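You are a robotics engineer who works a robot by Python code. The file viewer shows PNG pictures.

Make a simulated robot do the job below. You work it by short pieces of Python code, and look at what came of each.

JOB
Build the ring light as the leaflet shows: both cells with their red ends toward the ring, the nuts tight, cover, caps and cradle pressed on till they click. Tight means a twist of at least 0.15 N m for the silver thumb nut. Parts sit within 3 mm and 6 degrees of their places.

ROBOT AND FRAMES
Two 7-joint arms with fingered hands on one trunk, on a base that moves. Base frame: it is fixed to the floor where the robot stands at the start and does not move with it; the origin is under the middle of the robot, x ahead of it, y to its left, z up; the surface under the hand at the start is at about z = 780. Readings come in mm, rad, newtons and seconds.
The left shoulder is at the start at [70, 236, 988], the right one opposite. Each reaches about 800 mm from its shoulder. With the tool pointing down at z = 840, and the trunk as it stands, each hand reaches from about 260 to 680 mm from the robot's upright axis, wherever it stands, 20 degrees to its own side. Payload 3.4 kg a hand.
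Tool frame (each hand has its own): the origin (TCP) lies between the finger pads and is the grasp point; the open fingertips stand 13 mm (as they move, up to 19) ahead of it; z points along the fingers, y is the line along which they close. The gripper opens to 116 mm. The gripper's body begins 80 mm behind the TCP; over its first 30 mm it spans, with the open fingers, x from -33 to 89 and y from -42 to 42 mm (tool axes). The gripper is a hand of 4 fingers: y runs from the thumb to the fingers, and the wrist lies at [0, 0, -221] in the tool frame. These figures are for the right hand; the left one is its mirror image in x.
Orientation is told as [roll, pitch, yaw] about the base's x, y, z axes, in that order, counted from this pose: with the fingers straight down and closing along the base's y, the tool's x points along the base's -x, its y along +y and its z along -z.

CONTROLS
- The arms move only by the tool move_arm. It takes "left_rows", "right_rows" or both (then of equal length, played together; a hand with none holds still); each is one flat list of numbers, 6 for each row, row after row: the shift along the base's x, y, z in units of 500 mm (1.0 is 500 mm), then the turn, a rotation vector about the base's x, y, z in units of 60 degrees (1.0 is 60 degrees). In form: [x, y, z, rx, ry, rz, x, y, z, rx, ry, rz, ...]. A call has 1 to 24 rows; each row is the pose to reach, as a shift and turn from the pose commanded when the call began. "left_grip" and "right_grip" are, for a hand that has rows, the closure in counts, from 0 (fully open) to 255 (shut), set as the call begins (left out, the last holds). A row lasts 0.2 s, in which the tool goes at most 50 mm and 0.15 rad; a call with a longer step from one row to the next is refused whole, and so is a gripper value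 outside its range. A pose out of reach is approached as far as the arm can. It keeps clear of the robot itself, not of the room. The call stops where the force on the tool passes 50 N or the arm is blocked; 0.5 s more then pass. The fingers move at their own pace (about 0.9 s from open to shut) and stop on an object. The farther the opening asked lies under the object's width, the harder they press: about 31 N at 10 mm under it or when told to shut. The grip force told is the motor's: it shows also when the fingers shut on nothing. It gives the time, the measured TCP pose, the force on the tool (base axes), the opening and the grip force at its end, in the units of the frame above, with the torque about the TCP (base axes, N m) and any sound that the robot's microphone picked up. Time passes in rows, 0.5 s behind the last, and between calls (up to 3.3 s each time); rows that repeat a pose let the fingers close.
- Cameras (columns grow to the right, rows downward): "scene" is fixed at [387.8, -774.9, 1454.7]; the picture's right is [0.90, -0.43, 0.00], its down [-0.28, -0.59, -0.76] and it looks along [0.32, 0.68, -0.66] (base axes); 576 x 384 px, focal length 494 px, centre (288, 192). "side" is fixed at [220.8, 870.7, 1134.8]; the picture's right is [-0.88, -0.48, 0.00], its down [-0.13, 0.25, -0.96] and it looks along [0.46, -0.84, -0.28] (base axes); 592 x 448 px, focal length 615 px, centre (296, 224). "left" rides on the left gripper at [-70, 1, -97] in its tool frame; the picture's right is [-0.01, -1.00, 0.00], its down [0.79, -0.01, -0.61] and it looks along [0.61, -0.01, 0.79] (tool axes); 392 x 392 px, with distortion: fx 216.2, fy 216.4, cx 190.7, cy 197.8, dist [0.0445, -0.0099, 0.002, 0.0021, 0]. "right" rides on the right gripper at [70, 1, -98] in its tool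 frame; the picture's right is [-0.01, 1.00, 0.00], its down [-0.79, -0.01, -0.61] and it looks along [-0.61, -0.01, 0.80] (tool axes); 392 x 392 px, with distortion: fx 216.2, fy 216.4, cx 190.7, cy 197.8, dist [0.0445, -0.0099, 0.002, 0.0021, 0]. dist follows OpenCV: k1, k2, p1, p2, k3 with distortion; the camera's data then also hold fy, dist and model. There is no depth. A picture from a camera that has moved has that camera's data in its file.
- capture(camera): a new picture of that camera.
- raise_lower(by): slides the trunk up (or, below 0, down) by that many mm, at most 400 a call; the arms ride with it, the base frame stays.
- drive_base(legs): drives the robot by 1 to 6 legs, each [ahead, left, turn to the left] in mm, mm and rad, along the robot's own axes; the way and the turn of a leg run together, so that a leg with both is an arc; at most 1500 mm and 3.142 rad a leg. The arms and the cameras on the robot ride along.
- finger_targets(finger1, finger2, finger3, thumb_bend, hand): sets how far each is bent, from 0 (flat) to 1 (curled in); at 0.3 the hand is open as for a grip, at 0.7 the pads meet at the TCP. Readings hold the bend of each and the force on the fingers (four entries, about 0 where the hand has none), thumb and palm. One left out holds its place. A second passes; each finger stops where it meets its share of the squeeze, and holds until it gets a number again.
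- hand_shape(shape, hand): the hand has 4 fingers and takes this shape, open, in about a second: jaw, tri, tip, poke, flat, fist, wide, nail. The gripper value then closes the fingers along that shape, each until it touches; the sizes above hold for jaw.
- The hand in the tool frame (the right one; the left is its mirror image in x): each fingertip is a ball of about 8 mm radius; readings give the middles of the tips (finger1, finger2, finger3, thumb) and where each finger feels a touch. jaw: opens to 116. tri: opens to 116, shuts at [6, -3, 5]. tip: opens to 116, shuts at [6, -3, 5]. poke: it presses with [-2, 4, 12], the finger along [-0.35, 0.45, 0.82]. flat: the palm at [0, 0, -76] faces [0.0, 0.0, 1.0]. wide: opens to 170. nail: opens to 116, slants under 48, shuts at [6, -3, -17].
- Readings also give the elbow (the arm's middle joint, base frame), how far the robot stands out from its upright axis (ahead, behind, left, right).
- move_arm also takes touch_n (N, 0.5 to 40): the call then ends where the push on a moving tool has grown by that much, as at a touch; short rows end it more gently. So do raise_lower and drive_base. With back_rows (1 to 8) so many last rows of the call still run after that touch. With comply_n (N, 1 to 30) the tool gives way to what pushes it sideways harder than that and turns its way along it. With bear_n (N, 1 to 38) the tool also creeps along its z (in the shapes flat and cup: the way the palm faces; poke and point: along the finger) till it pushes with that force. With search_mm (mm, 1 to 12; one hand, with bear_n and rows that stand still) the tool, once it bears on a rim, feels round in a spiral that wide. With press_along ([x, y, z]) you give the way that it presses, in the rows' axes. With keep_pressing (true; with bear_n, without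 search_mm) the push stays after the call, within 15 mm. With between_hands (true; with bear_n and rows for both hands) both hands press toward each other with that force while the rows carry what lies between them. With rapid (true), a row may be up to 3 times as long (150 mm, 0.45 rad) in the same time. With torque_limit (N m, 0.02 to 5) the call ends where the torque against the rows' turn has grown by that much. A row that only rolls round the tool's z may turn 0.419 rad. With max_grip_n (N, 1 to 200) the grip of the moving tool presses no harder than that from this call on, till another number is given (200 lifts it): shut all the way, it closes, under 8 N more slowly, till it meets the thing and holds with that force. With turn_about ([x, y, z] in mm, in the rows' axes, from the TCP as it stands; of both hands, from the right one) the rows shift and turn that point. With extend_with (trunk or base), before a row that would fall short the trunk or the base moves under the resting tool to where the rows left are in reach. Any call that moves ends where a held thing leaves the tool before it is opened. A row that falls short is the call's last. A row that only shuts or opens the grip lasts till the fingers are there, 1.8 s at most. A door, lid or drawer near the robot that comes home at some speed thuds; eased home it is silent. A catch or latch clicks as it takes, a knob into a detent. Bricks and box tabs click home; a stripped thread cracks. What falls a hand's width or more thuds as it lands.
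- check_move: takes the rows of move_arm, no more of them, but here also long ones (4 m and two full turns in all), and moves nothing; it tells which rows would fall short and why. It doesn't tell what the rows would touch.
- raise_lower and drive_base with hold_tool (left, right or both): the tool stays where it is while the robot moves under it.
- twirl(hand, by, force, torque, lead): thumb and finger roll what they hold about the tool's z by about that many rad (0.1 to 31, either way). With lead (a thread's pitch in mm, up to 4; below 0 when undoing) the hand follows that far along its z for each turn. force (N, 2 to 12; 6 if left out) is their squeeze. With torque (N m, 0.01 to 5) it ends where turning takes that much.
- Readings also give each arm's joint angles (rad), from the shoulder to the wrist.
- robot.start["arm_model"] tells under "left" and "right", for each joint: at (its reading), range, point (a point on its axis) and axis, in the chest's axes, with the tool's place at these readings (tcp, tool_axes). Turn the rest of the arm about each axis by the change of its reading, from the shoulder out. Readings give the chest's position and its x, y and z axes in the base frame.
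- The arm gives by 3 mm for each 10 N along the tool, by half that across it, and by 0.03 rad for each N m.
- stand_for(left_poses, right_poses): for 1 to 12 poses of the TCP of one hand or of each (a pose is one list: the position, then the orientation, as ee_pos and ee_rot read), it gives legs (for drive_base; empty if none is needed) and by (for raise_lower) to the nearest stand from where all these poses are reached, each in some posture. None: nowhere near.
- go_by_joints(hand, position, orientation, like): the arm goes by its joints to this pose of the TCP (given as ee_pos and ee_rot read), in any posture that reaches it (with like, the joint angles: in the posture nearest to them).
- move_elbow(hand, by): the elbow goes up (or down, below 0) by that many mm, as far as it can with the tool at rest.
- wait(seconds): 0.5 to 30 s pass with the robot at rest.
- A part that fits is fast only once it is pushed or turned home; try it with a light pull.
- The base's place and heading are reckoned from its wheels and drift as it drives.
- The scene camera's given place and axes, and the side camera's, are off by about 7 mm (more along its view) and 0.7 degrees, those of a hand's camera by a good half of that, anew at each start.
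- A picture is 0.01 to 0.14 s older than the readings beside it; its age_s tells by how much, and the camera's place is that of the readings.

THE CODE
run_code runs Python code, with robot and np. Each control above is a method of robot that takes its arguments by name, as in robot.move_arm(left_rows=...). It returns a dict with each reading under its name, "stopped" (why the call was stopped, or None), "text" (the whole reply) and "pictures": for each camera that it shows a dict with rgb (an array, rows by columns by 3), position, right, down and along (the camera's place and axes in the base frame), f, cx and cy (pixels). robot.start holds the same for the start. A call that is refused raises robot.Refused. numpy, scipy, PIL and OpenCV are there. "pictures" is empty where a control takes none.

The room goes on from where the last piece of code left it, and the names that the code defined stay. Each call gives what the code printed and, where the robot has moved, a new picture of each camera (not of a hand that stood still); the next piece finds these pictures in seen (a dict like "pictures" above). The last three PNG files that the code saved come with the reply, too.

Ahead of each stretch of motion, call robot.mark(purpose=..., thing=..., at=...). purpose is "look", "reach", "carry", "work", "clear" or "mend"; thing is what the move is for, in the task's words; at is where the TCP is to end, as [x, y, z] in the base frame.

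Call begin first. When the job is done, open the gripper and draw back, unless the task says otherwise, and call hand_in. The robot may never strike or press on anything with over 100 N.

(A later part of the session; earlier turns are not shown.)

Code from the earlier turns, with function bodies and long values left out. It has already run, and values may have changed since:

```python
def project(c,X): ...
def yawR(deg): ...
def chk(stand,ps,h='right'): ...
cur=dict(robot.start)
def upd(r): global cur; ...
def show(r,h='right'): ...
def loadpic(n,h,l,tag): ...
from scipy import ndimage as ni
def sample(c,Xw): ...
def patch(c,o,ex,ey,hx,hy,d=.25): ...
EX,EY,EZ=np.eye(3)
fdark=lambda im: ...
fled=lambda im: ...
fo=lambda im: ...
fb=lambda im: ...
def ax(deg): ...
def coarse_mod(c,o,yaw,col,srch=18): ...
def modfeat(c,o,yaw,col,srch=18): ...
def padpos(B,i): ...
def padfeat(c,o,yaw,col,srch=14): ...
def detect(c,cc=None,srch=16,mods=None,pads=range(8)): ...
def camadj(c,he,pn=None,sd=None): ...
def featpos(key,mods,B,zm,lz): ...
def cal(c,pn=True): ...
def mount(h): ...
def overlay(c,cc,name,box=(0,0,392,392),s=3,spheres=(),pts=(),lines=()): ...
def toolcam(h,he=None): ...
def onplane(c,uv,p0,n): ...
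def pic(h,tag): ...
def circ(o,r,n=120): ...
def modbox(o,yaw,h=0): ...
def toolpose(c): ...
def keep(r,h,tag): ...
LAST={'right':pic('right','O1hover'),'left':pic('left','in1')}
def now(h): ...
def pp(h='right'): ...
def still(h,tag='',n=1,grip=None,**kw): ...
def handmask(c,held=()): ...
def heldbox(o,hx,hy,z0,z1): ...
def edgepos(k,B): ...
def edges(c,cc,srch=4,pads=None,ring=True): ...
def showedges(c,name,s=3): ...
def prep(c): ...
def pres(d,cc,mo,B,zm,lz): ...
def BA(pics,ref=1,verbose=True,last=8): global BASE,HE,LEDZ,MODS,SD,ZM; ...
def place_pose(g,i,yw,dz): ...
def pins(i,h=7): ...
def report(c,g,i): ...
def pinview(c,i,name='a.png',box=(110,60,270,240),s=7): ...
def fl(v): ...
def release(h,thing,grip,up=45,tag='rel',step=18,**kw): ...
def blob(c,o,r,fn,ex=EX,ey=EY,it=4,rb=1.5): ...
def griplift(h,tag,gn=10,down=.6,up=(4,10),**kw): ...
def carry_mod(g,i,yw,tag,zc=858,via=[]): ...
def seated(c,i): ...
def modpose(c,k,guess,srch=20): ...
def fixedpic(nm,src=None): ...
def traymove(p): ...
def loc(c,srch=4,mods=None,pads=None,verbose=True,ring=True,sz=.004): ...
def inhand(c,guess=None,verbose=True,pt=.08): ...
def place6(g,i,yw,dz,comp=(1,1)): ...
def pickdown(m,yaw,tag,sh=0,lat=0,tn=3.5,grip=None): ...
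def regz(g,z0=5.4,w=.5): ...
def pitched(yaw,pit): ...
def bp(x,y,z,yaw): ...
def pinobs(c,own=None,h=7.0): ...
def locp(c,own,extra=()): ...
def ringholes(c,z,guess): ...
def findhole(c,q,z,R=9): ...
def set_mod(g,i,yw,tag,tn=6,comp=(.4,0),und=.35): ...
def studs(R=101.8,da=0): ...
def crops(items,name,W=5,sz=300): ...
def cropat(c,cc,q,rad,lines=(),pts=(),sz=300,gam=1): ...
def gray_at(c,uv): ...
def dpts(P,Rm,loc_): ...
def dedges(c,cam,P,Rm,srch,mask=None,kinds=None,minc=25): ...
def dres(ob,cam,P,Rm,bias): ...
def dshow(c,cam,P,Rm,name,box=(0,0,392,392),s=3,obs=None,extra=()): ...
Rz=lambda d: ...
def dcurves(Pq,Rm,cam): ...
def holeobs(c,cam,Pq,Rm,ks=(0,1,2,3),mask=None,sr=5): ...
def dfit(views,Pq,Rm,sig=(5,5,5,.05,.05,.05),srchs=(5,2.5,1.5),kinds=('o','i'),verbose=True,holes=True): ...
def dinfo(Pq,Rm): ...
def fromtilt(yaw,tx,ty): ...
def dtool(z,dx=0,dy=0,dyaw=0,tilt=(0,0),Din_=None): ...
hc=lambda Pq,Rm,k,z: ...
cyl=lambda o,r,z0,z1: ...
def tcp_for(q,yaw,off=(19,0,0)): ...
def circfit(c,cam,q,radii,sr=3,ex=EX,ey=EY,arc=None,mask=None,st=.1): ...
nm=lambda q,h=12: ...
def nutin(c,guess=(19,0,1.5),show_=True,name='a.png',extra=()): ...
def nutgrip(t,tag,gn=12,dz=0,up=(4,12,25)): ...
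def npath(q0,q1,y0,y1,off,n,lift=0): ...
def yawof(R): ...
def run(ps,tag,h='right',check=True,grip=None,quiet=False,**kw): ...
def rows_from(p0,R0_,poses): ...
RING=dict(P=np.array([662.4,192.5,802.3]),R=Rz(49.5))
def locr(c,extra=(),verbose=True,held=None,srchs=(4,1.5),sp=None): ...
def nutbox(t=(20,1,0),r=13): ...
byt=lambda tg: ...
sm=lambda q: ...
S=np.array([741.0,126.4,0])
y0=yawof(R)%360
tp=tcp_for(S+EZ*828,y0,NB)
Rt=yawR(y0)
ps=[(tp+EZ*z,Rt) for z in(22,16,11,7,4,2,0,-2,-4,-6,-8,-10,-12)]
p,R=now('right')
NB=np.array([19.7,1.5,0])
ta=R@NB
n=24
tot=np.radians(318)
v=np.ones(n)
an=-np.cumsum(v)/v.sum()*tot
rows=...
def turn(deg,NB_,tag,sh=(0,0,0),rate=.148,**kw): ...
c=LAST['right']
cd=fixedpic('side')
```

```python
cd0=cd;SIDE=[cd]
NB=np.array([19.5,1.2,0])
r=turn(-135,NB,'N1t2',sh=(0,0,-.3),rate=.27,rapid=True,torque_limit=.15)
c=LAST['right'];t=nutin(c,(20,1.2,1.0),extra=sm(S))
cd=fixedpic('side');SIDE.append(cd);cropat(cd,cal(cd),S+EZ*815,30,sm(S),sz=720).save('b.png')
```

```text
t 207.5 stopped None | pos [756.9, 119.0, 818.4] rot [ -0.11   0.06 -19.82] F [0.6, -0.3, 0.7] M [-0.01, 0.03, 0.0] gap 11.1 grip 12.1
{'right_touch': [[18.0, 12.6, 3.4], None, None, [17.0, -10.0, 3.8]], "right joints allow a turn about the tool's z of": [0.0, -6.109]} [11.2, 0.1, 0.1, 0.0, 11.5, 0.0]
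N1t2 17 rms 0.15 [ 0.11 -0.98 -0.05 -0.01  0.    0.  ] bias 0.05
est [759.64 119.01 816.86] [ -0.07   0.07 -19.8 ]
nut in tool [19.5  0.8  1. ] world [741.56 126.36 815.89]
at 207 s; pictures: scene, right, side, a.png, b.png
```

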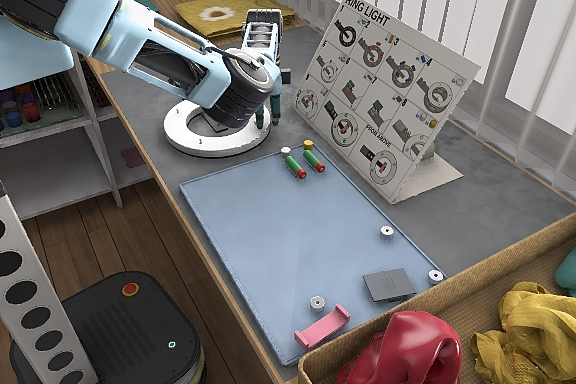

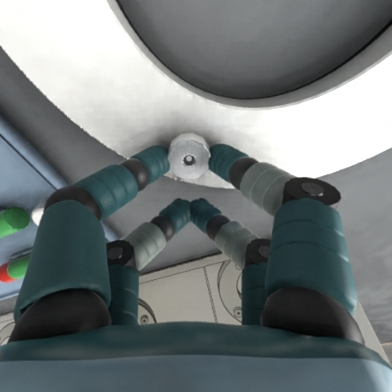

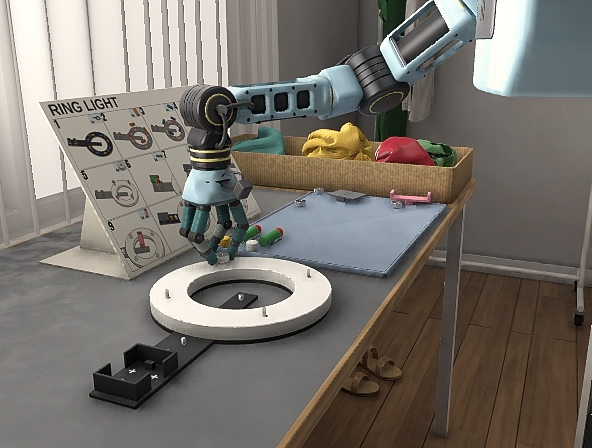

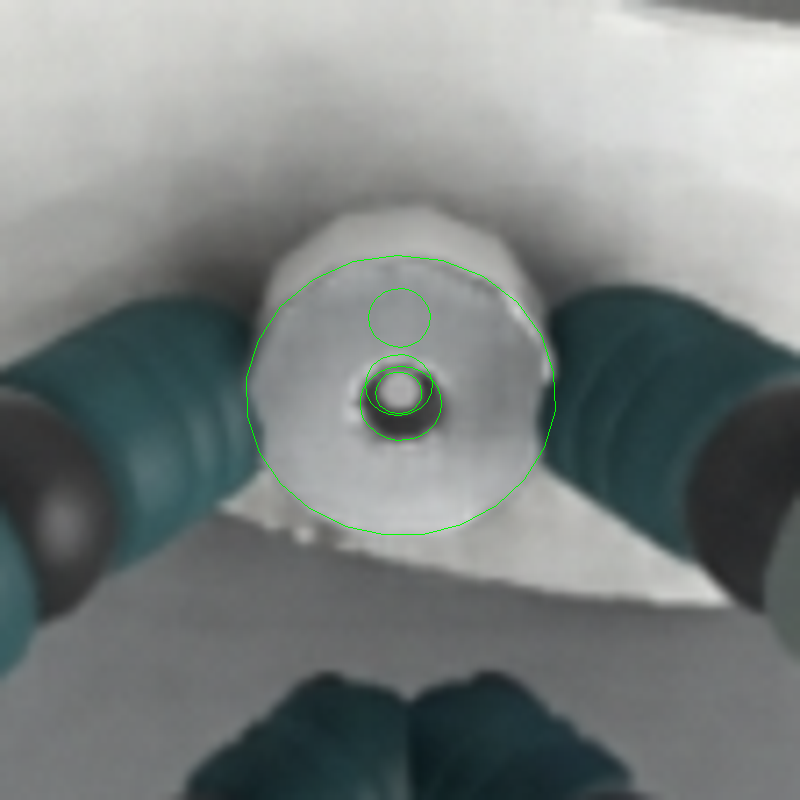

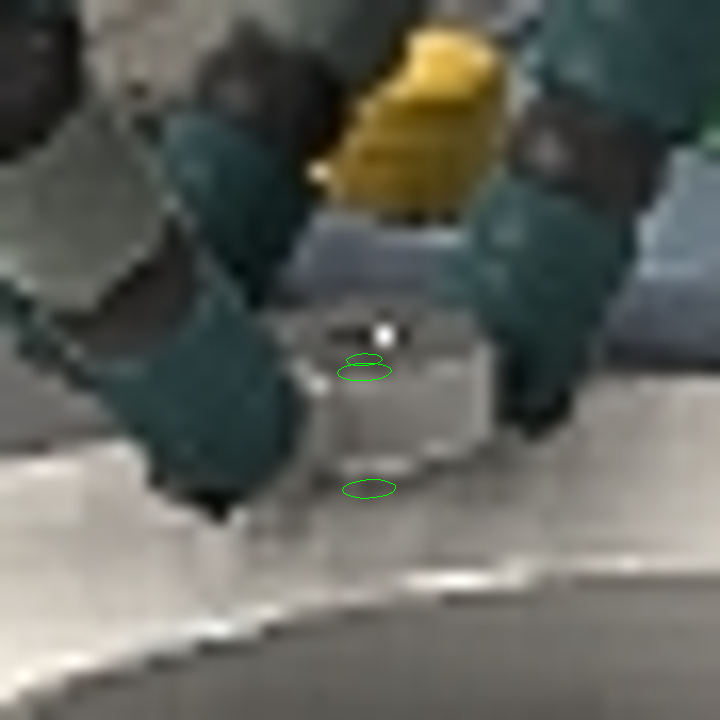

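```python
print(cur['right_elbow'],cur['right_joint angles'])
def nutang(c,t):
    """angle of the nearest flat's normal from the closing line, counter-clockwise seen from above (deg)"""
    p,R=toolpose(c);cc=cal(c);o=p+R@t;g_=np.asarray(c['rgb']).astype(np.float32);M=handmask(c,())
    th=np.radians(np.arange(0,360,2.));E=np.cos(th)[:,None]*R[:,1]+np.sin(th)[:,None]*R[:,0]
    best=[]
    for a0 in np.arange(-15,15,1.):
        d=(np.degrees(th)-a0+15)%30-15;sc=[]
        for af in(10.9,11.05,11.2):
            rr=(af/np.cos(np.radians(d)))[:,None];A=project(cc,o+E*(rr-.35));B=project(cc,o+E*(rr+.35));ok=~M[B[:,1].astype(int),B[:,0].astype(int)]
            dd=np.sqrt(sum((ni.map_coordinates(g_[...,k],[A[:,1],A[:,0]],order=1)-ni.map_coordinates(g_[...,k],[B[:,1],B[:,0]],order=1))**2 for k in range(3)));sc.append(np.sqrt(dd[ok]).mean())
        best.append(max(sc))
    b=np.array(best);z=(b*np.exp(1j*np.radians(np.arange(-15,15,1.))*12)).sum();return np.degrees(np.angle(z))/12,abs(z)/b.sum()
for tg,tt in(('N1down',(19.86,.19,1.47)),('N1lift',(19.9,1.3,1.3)),('N1on',(19.9,1.4,1)),('N1t1',(19.3,1.2,1)),('N1t2',(19.5,.8,1))):print(tg,nutang(byt(tg),np.array(tt)))
def back(deg,NB_,tag,grip=186,dz=0,rate=.42):
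    p,R=now('right');tot=np.radians(deg);n=int(np.ceil(abs(tot)/rate))+1;v=np.ones(n);v[0]=.5;v[-1]=.5;rows=[0.]*6
    for u in np.cumsum(v)/v.sum(): rows+=[0,0,dz*u/500,0,0,tot*u/np.radians(60)]
    r=upd(robot.move_arm(right_rows=[float(x) for x in rows],turn_about=[float(x) for x in R@NB_],right_grip=grip,rapid=True));c=keep(r,'right',tag);show(r,'right')
    print({k:v for k,v in r.items() if k not in robot.start});c['held']=[nutbox()];locr(c);pp();return r
robot.mark(purpose='work',thing='silver thumb nut',at=fl(tcp_for(S+EZ*817,318,NB)))
r=back(338,NB,'N1b1')
c=LAST['right'];t=nutin(c,(19.5,1,1.0),extra=sm(S));print(nutang(c,t),cur['right_elbow'])
cd=fixedpic('side');SIDE.append(cd);cropat(cd,cal(cd),S+EZ*815,30,sm(S),sz=720).save('b.png')
```

```text
[595.4, -140.9, 1072.0] [0.826, 0.429, -1.119, 1.41, -2.241, 1.536, 3.009]
N1down (np.float64(-2.1770844784843884), np.float64(0.011480625037978436))
N1lift (np.float64(1.5987965316565436), np.float64(0.02307675672808254))
N1on (np.float64(-2.0961183945847925), np.float64(0.017504605599603037))
N1t1 (np.float64(3.344329473489335), np.float64(0.015700128790691284))
N1t2 (np.float64(5.897947144585259), np.float64(0.013952246476974033))
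t 212.3 stopped None | pos [755.0, 114.3, 817.0] rot [ -0.17   0.06 -41.83] F [1.0, -0.4, 3.3] M [0.03, -0.05, -0.04] gap 32.7 grip 0.0
{'right_touch': [[20.2, 25.0, 14.1], None, None, None], "right joints allow a turn about the tool's z of": [6.283, -0.175]}
N1b1 19 rms 0.17 [ 0.65 -1.03  0.12 -0.01 -0.    0.  ] bias 0.04
est [756.22 112.11 816.57] [ -0.11   0.04 -41.83]
nut in tool [20.2  0.8  1. ] world [741.7  126.17 815.58]
(np.float64(-3.3275129227326428), np.float64(0.016843504183616905)) [639.3, -145.6, 1155.5]
at 212 s; pictures: scene, right, side, a.png, b.png
```

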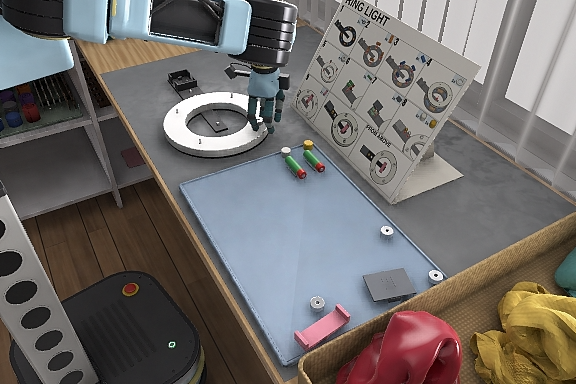

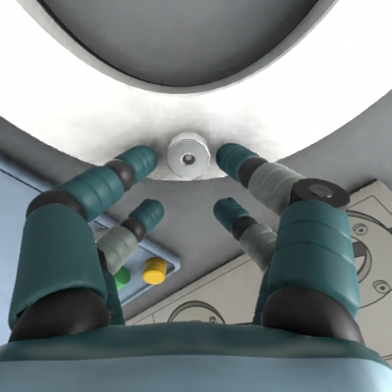

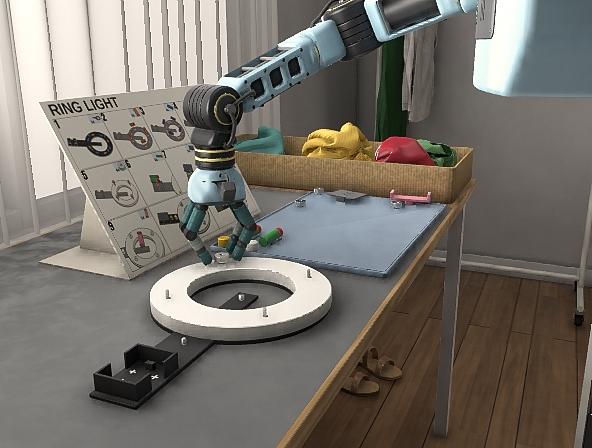

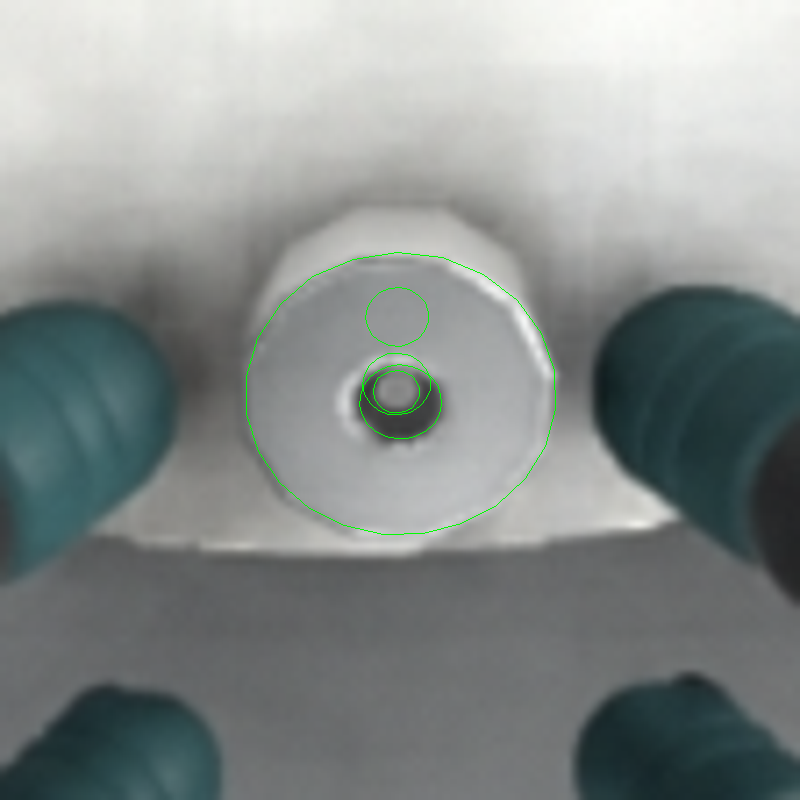

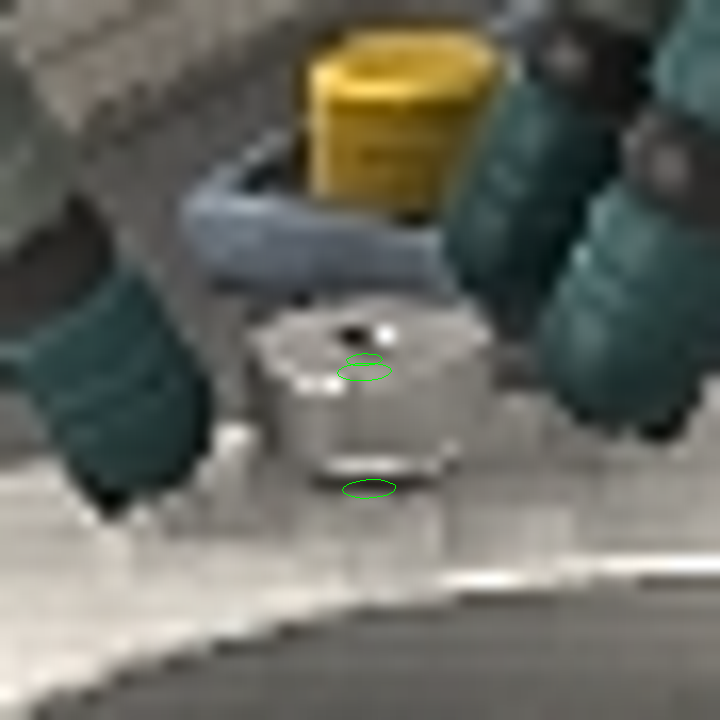

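```python
NA=np.array([19.3,1.0,0])
def stroke(deg,t,tag,dz=0,dzt=-.5,rate=.3,tl=.15,gn=12,pre=0,**kw):
    p,R=now('right');sh=R@(np.array([t[0],t[1],0])-NA)*[1,1,0]*.8+EZ*dz;tot=np.radians(deg);n=int(np.ceil(abs(tot)/rate))+1;v=np.ones(n);v[0]=.5;v[-1]=.5
    ta=R@NA;rows=(list(sh/500)+[0,0,np.radians(pre)/np.radians(60)])*2
    for u in np.cumsum(v)/v.sum(): rows+=list((sh+EZ*dzt*u)/500)+[0,0,(np.radians(pre)+tot*u)/np.radians(60)]
    if rate>.15:kw['rapid']=True
    r=upd(robot.move_arm(right_rows=[float(x) for x in rows],turn_about=[float(x) for x in ta],right_grip=255,max_grip_n=gn,torque_limit=tl,**kw));c=keep(r,'right',tag);show(r,'right')
    print({k:v for k,v in r.items() if k not in robot.start},r['right_finger forces']);c['held']=[nutbox()];locr(c);pp();return r
def nutlook(S,guess=(19.5,1,1.5)):
    c=LAST['right'];t=nutin(c,guess,show_=False);an=nutang(c,t);print('flat %.1f'%an[0]);p,R=toolpose(c)
    cd=fixedpic('side');SIDE.append(cd)
    crops([(cropat(c,cal(c),p+R@t,22,[dpts(p+R@t,R,circ([0,0,0],11.35,24))],sz=600),'hand'),(cropat(cd,cal(cd),S*[1,1,0]+EZ*815,25,sm(S),sz=600),'side')],'a.png',2,600);return t,an[0]
robot.mark(purpose='work',thing='silver thumb nut',at=fl(tcp_for(S+EZ*817,5,NB)))
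r=stroke(-312,t,'N1t3',dz=1.8,dzt=-.3)
t,an=nutlook(S)
```

```text
t 217.2 stopped None | pos [757.7, 128.7, 818.0] rot [-0.11  0.06  5.73] F [1.1, -1.9, 0.5] M [-0.02, -0.02, 0.05] gap 14.8 grip 7.3
{'right_touch': [[19.7, 10.9, 3.7], None, None, [18.8, -10.7, 4.5]], "right joints allow a turn about the tool's z of": [0.698, -5.585]} [9.3, 0.0, 0.1, 0.0, 10.8, 0.0]
N1t3 17 rms 0.27 [ 2.05  0.78 -0.57 -0.   -0.01 -0.  ] bias 0.05
est [761.16 128.33 817.15] [-0.02  0.06  5.76]
nut in tool [20.1 -0.1  1.5] world [741.17 126.22 815.68]
flat 14.9
at 217 s; pictures: scene, right, side, a.png
```

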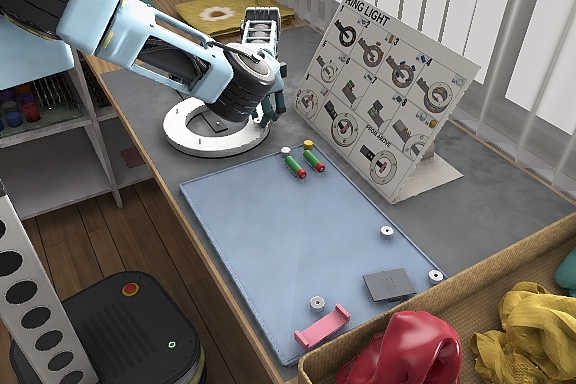

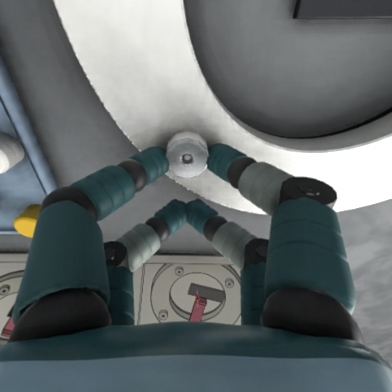

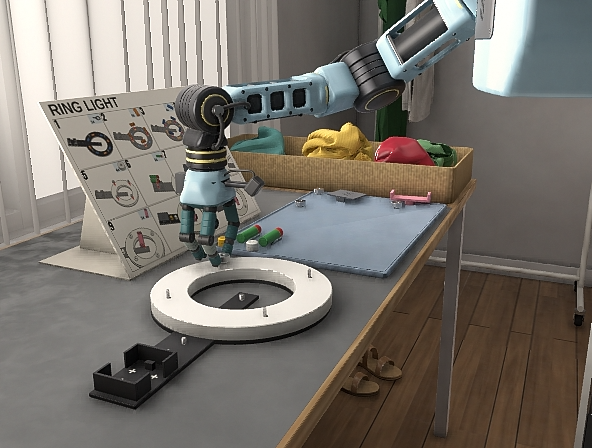

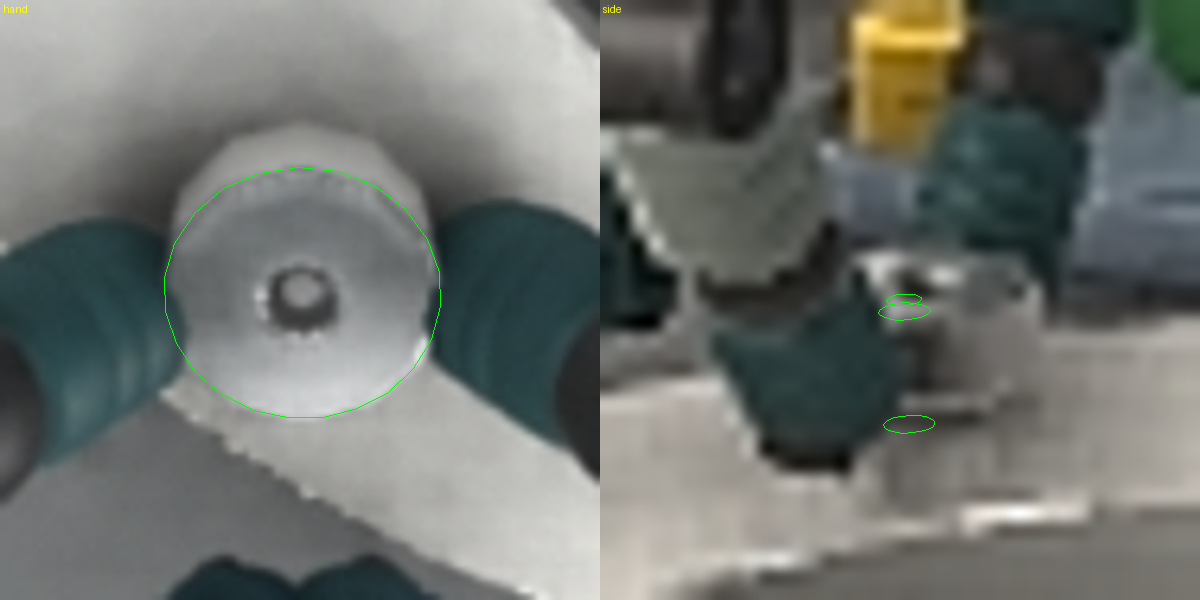

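```python
def ringupd(verbose=True):
    cs=fixedpic('scene');cd=fixedpic('side');out=[]
    for cx in(cs,cd):
        a2,b2,ob=dfit([(cx,cal(cx),None)],RING['P'],RING['R'],sig=(4,4,.3,.001,.001,.05),srchs=(3,1.5),holes=False,verbose=False);out.append(a2)
    if verbose:print('ring scene',out[0][:2],'side',out[1][:2])
    return out
def stroke(deg,t,tag,dz=0,dzt=-.5,rate=.27,tl=.15,gn=20,pre=0,nh=3,**kw):
    p,R=now('right');sh=R@(np.array([t[0],t[1],0])-NA)*[1,1,0]*.8+EZ*dz;tot=np.radians(deg);n=int(np.ceil(abs(tot)/rate))+1;v=np.ones(n);v[0]=.5;v[-1]=.5
    ta=R@NA;rows=(list(sh/500)+[0,0,np.radians(pre)/np.radians(60)])*nh
    for u in np.cumsum(v)/v.sum(): rows+=list((sh+EZ*dzt*u)/500)+[0,0,(np.radians(pre)+tot*u)/np.radians(60)]
    if rate>.15:kw['rapid']=True
    r=upd(robot.move_arm(right_rows=[float(x) for x in rows],turn_about=[float(x) for x in ta],right_grip=255,max_grip_n=gn,torque_limit=tl,**kw));c=keep(r,'right',tag);show(r,'right')
    F=np.array(r['right_contact_force']);a_=now('right')[1]@NA/1000;print('torque about stud %.3f'%(r['right_moment'][2]-(a_[0]*F[1]-a_[1]*F[0])))
    print({k:v for k,v in r.items() if k not in robot.start},r['right_finger forces']);c['held']=[nutbox()];locr(c);pp();return r
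ringupd()
robot.mark(purpose='work',thing='silver thumb nut',at=fl(tcp_for(S+EZ*817.5,320,NB)))
r=back(312,np.array([20.1,0,0]),'N1b2',grip=191,dz=.5)
t,an=nutlook(S);ringupd()
```

```text
ring scene [661.21 192.3 ] side [660.86 192.66]
t 221.3 stopped None | pos [752.7, 112.4, 819.5] rot [ -0.4    0.17 -42.17] F [-0.3, 0.2, -0.1] M [0.04, 0.0, 0.0] gap 30.9 grip 0.1
{"right joints allow a turn about the tool's z of": [6.283, -0.175]}
N1b2 18 rms 0.12 [ 0.89  1.19  1.05  0.01 -0.01 -0.  ] bias 0.04
est [755.97 112.41 817.99] [ -0.34   0.05 -42.1 ]
nut in tool [20.5  0.1  1.5] world [740.82 126.22 816.51]
flat -0.6
ring scene [661.33 192.71] side [660.86 192.66]
at 221 s; pictures: scene, right, side, a.png
```

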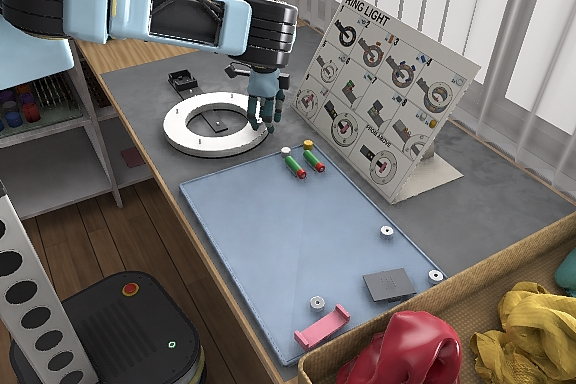

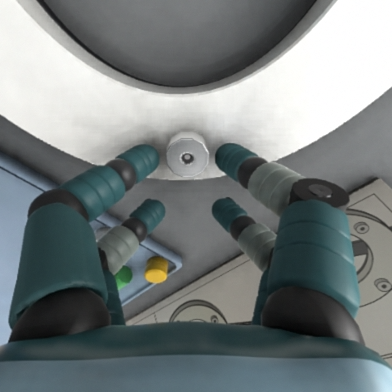

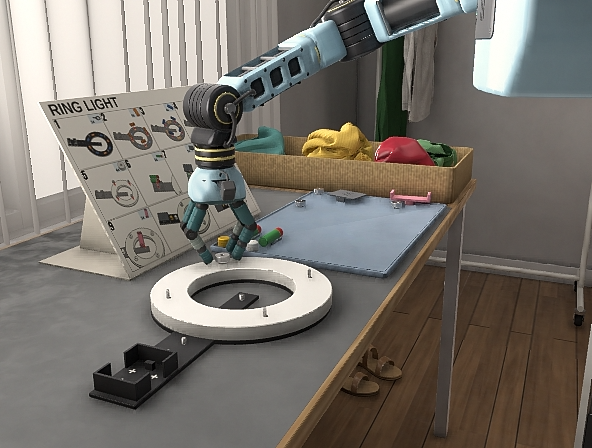

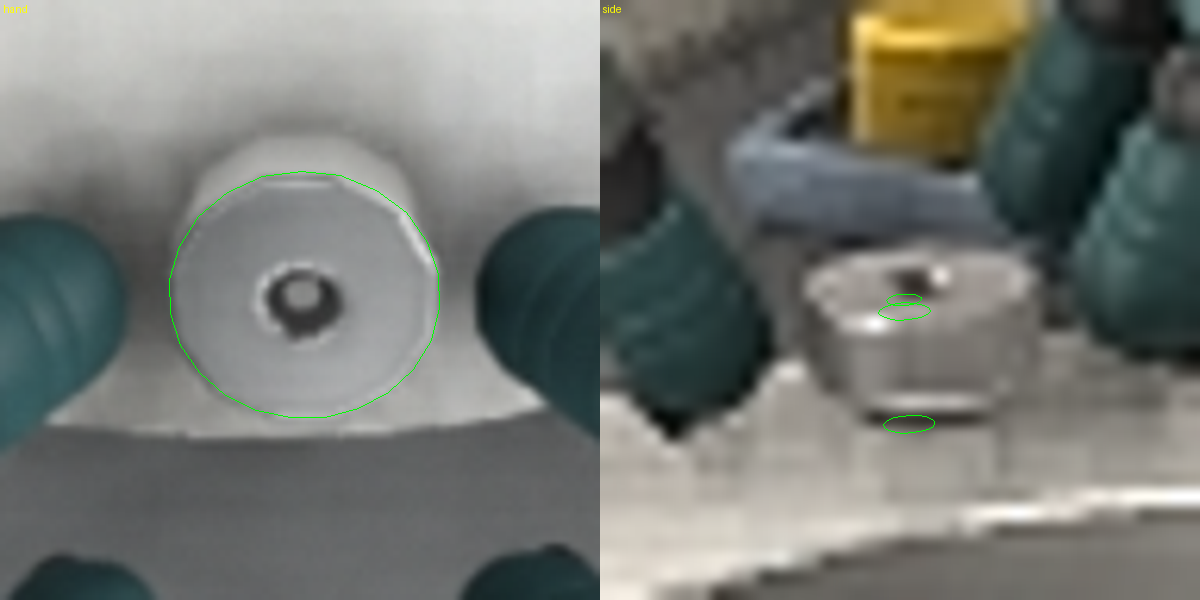

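```python
RING['P'][:2]=[661.2,192.6]
robot.mark(purpose='work',thing='silver thumb nut',at=fl(tcp_for(S+EZ*817,28,NB)))
r=stroke(-290,t,'N1t4',dz=-.5,dzt=-.5,nh=3)
t,an=nutlook(S);ringupd();print(cur['right_elbow'])
```

```text
t 226.4 stopped None | pos [755.7, 134.6, 817.4] rot [-0.34 -0.29 27.9 ] F [-0.8, -1.6, -0.9] M [0.02, -0.05, 0.03] gap 9.8 grip 20.1
torque about stud 0.009
{'right_touch': [[17.4, 13.4, 3.3], None, None, [19.0, -9.7, 2.4]], "right joints allow a turn about the tool's z of": [1.047, -5.236]} [17.1, 0.0, 0.1, 0.0, 18.0, 0.0]
N1t4 28 rms 0.24 [ 0.57 -0.06 -0.65 -0.   -0.   -0.  ] bias 0.14
est [757.34 134.55 816.32] [-0.22 -0.14 28.08]
nut in tool [18.9  1.4  1.5] world [740.01 126.88 814.77]
flat -4.0
ring scene [661.42 192.06] side [661.09 192.59]
[607.6, -130.1, 1082.6]
at 226 s; pictures: scene, right, side, a.png
```

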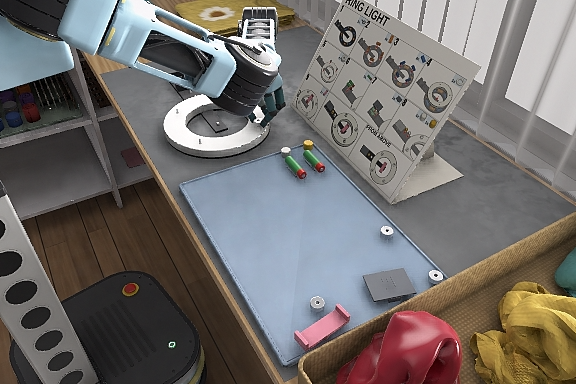

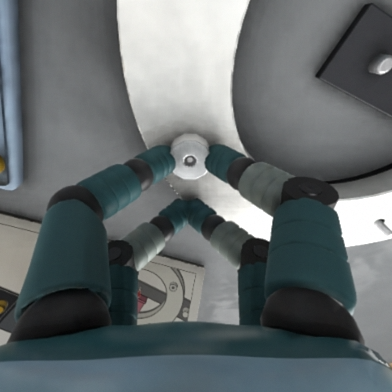

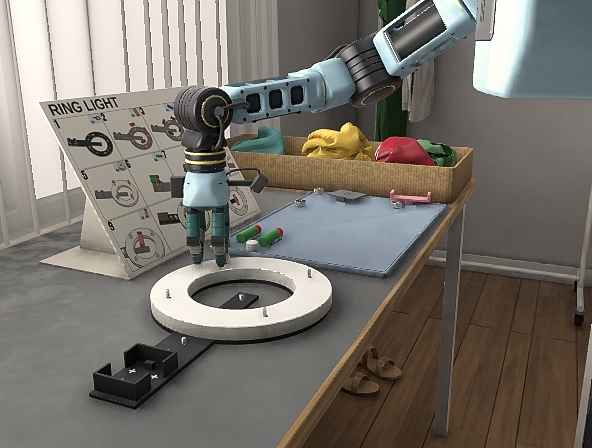

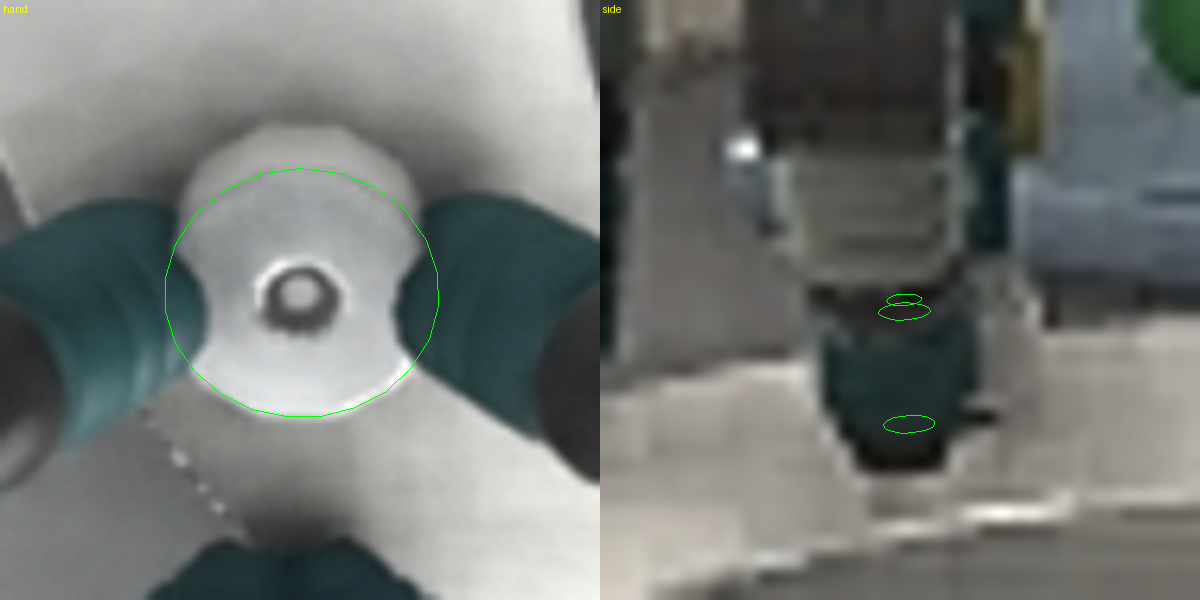

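```python
def nutlook(S,top,name='a.png'):
    c=LAST['right'];p,R=toolpose(c);t=nutin(c,(19.7,.7,p[2]-top),show_=False);an=nutang(c,t);print('flat %.1f'%an[0])
    cd=fixedpic('side');SIDE.append(cd)
    crops([(cropat(c,cal(c),p+R@t,22,[dpts(p+R@t,R,circ([0,0,0],11.35,24))],sz=600),'hand'),(cropat(cd,cal(cd),S*[1,1,0]+EZ*815,25,sm(S),sz=600),'side')],name,2,600);return t,an[0]
def cycle(S,top,t,an,tag,y_hi=318,y_lo=28,zo=817.8,zg=816.4,tl=.2,gn=20):
    p,R=now('right');y=yawof(R);y=y+360*np.ceil((y_hi-345-y)/360);deg=y_hi-y;deg=an+30*np.round((deg-an-4)/30)
    robot.mark(purpose='work',thing='silver thumb nut',at=fl(tcp_for(S*[1,1,0]+EZ*zo,y+deg,NA)))
    back(deg,np.array([t[0],t[1],0]),tag+'b',grip=191,dz=zo-p[2]);t,an=nutlook(S,top,'b.png')
    p,R=now('right');robot.mark(purpose='work',thing='silver thumb nut',at=fl(tcp_for(S*[1,1,0]+EZ*zg,y_lo,NA)))
    d2=max(y_lo-(y+deg),-295);r=stroke(d2,t,tag+'t',dz=zg+.3-p[2],dzt=-.3,tl=tl,gn=gn)
    top=max(814.3,top+d2/360*.8);t,an=nutlook(S,top);return r,top,t,an
def back(deg,NB_,tag,grip=186,dz=0,rate=.42):
    p,R=now('right');tot=np.radians(deg);n=int(np.ceil(abs(tot)/rate))+1;v=np.ones(n);v[0]=.5;v[-1]=.5;rows=[0.,0,dz/500,0,0,0]
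    for u in np.cumsum(v)/v.sum(): rows+=[0,0,dz/500,0,0,tot*u/np.radians(60)]
    r=upd(robot.move_arm(right_rows=[float(x) for x in rows],turn_about=[float(x) for x in R@NB_],right_grip=grip,rapid=True));c=keep(r,'right',tag);show(r,'right')
    print({k:v for k,v in r.items() if k not in robot.start});c['held']=[nutbox()];locr(c);pp();return r
top=816.4;t,an=nutlook(S,top)
r,top,t,an=cycle(S,top,t,an,'N1c4');ringupd()
```

```text
nut in tool [19.8   1.4  -0.08] world [739.21 126.46 816.35]
flat -1.0
t 229.8 stopped None | pos [752.8, 115.7, 820.4] rot [ -0.29   0.   -32.95] F [0.4, -0.6, 0.1] M [0.01, -0.02, 0.0] gap 28.1 grip 0.1
{"right joints allow a turn about the tool's z of": [6.283, 0.0]}
N1c4b 18 rms 0.13 [-0.59  0.62  0.16  0.    0.    0.  ] bias 0.06
est [755.1  114.57 818.31] [ -0.16   0.13 -32.74]
nut in tool [19.7   1.5   1.91] world [739.33 126.48 816.44]
flat -0.2
t 235.1 stopped None | pos [754.6, 134.2, 816.6] rot [ 0.06  0.17 31.68] F [0.9, 0.2, 2.5] M [0.02, 0.0, 0.08] gap 12.9 grip 19.9
torque about stud 0.075
{'right_touch': [[19.1, 11.7, 4.8], None, None, [18.7, -10.9, 4.0]], "right joints allow a turn about the tool's z of": [1.222, -5.236]} [18.4, 0.0, 0.0, 0.0, 19.3, 0.0]
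N1c4t 26 rms 0.11 [ 0.75  0.44 -1.05  0.   -0.   -0.  ] bias 0.11
est [756.23 135.66 815.92] [ 0.04  0.11 31.79]
nut in tool [19.8   1.1   0.18] world [738.82 126.16 815.78]
flat -9.7
ring scene [661.29 191.81] side [660.83 192.4 ]
at 235 s; pictures: scene, right, side, b.png, a.png
```

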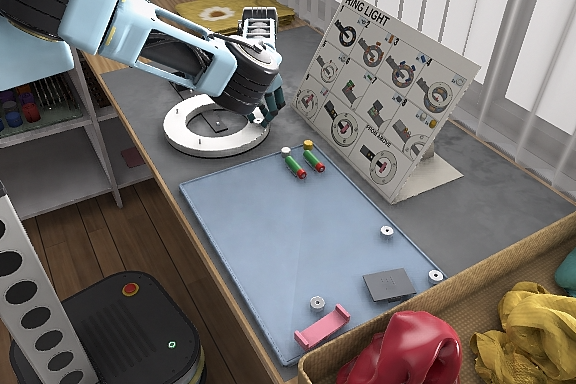

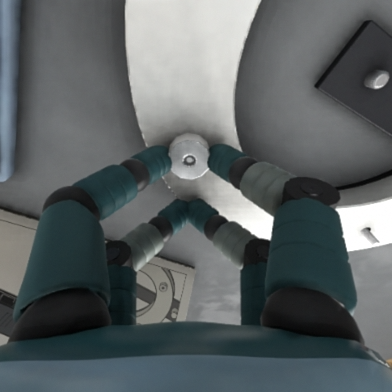

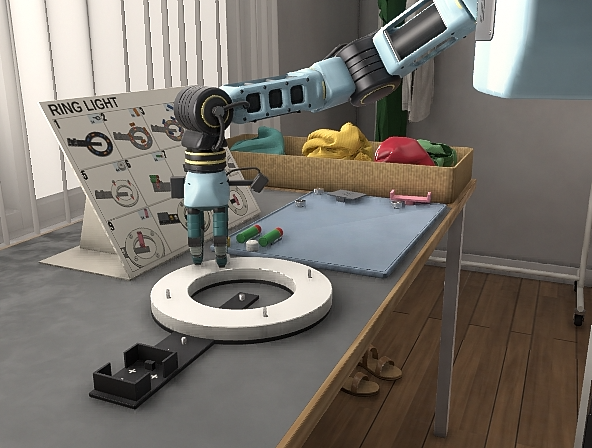

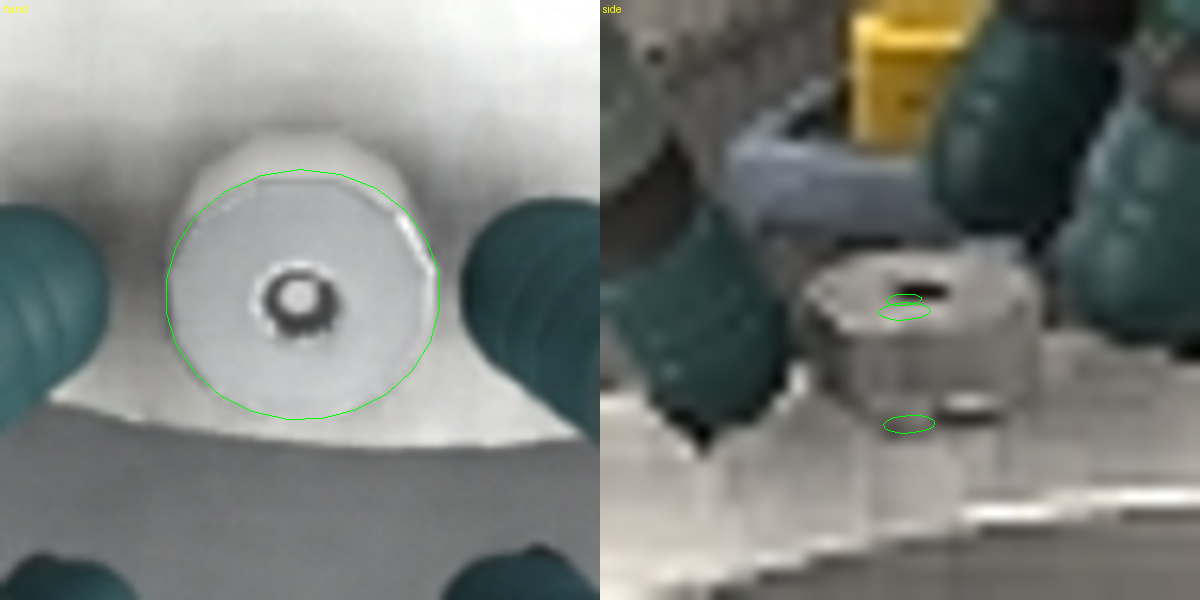

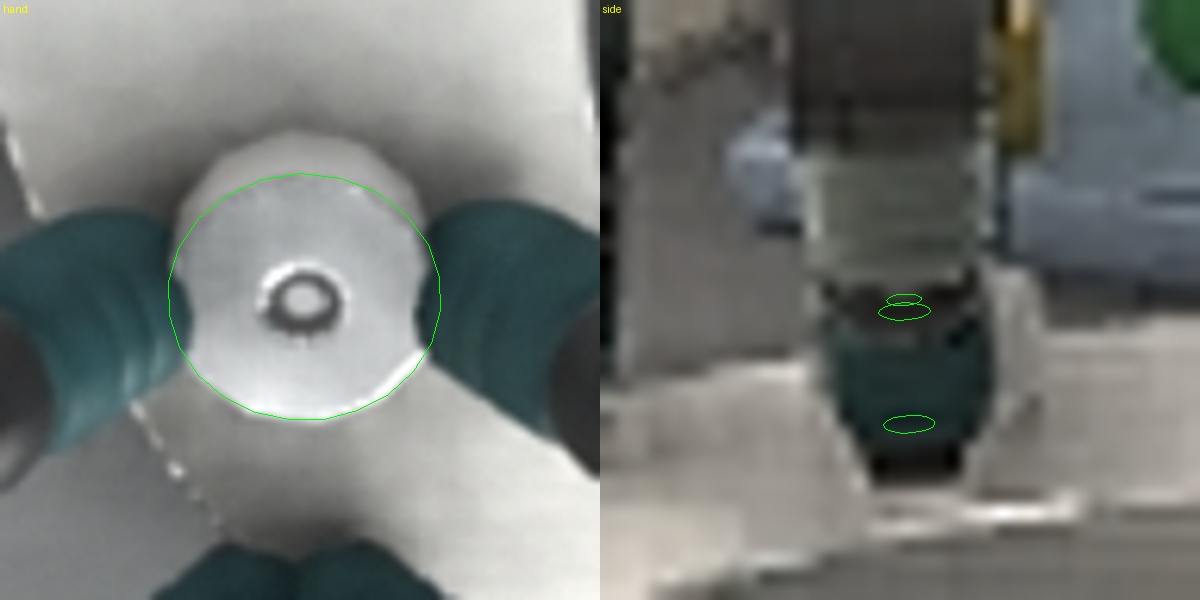

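```python
def tq(r,t=NA):
    F=np.array(r['right_contact_force']);a_=now('right')[1]@np.array([t[0],t[1],0])/1000;return r['right_moment'][2]-(a_[0]*F[1]-a_[1]*F[0])
robot.mark(purpose='work',thing='silver thumb nut',at=fl(tcp_for(S*[1,1,0]+EZ*816,-10,NA)))
r=turn(-45,np.array([19.8,1.1,0]),'N1t6',rate=.07,torque_limit=.17);print('tq',tq(r))
t,an=nutlook(S,815.7);ringupd()
```

```text
t 238.0 stopped None | pos [755.8, 121.4, 817.6] rot [  0.    -0.06 -13.12] F [2.1, 1.9, -0.7] M [0.0, -0.01, -0.02] gap 12.2 grip 20.4
{'right_touch': [[18.0, 12.0, 3.8], None, None, [18.1, -10.0, 4.0]], "right joints allow a turn about the tool's z of": [0.349, -5.934]} [19.7, 0.1, 0.1, 0.1, 18.2, 0.1]
N1t6 21 rms 0.24 [ 1.07  0.03  0.49 -0.   -0.01 -0.  ] bias 0.04
est [758.18 120.67 816.21] [  0.1    0.06 -13.02]
tq 0.026473901735454154
nut in tool [19.7   1.    0.51] world [739.21 126.08 815.72]
flat -9.2
ring scene [661.31 191.52] side [660.85 192.39]
at 238 s; pictures: scene, right, side, a.png
```

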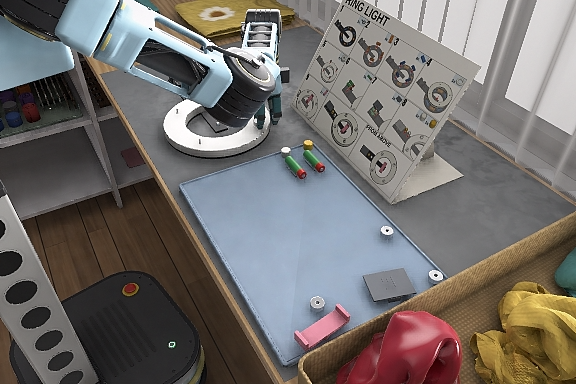

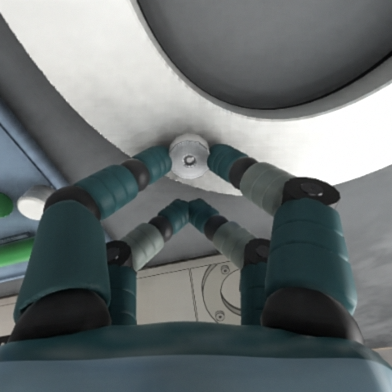

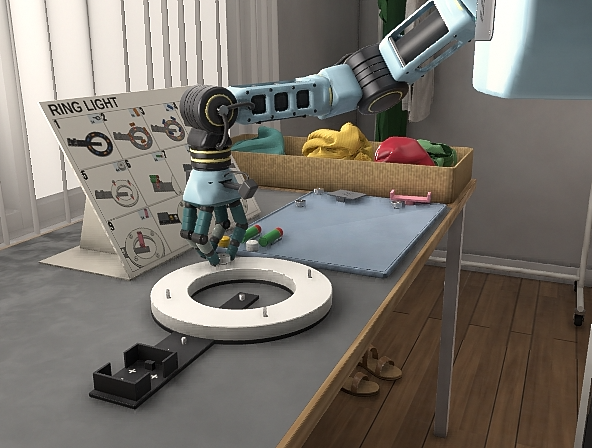

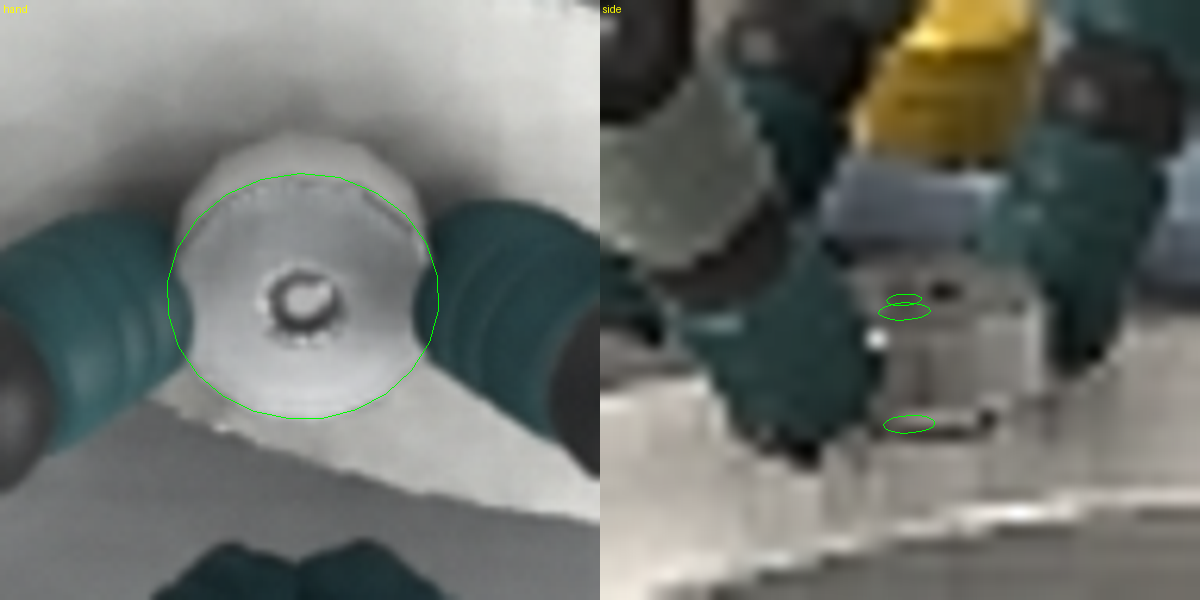

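```python
top=815.6
r,top,t,an=cycle(S,top,t,an,'N1c5');ringupd()
```

```text
t 241.8 stopped None | pos [748.6, 109.0, 818.6] rot [ -0.11   0.   -52.08] F [0.8, 0.0, 0.3] M [0.0, 0.0, -0.01] gap 28.9 grip 0.0
{"right joints allow a turn about the tool's z of": [5.934, -0.349]}
N1c5b 19 rms 0.14 [ 0.59 -0.62  0.54 -0.   -0.    0.  ] bias 0.03
est [750.18 109.15 817.23] [ -0.21   0.01 -52.01]
nut in tool [20.1   2.    1.63] world [739.37 126.22 815.6 ]
flat -5.5
t 247.0 stopped stopped in row 22 (right hand): the held thing left the tool; the commanded pose is now the measured one | pos [746.1, 146.3, 819.4] rot [-0.11  0.11 65.43] F [0.5, 0.4, -0.5] M [-0.02, -0.02, -0.02] gap 0.3 grip 19.7
torque about stud -0.025
{"right joints allow a turn about the tool's z of": [1.745, -4.712], 'stopped in row 22 (right hand)': 'the held thing left the tool; the commanded pose is now the measured one'} [0.0, 0.0, 0.0, 0.0, 0.0, 0.0]
N1c5t 14 rms 0.16 [-5.43 12.99  1.26  0.02  0.01  0.  ] bias 0.03
est [741.85 158.47 818.96] [-0.04  0.25 65.51]
code105:11: RuntimeWarning: Mean of empty slice.
  s+=w*np.sqrt(d[ok]).mean()
numpy/_core/_methods.py:144: RuntimeWarning: invalid value encountered in scalar divide
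  ret = ret.dtype.type(ret / rcount)
nut in tool [16.2  -2.8   3.98] world [737.68 142.55 815.05]
flat 4.9
ring scene [673.52 190.28] side [666.98 179.13]
at 247 s; pictures: scene, right, side, b.png, a.png
```

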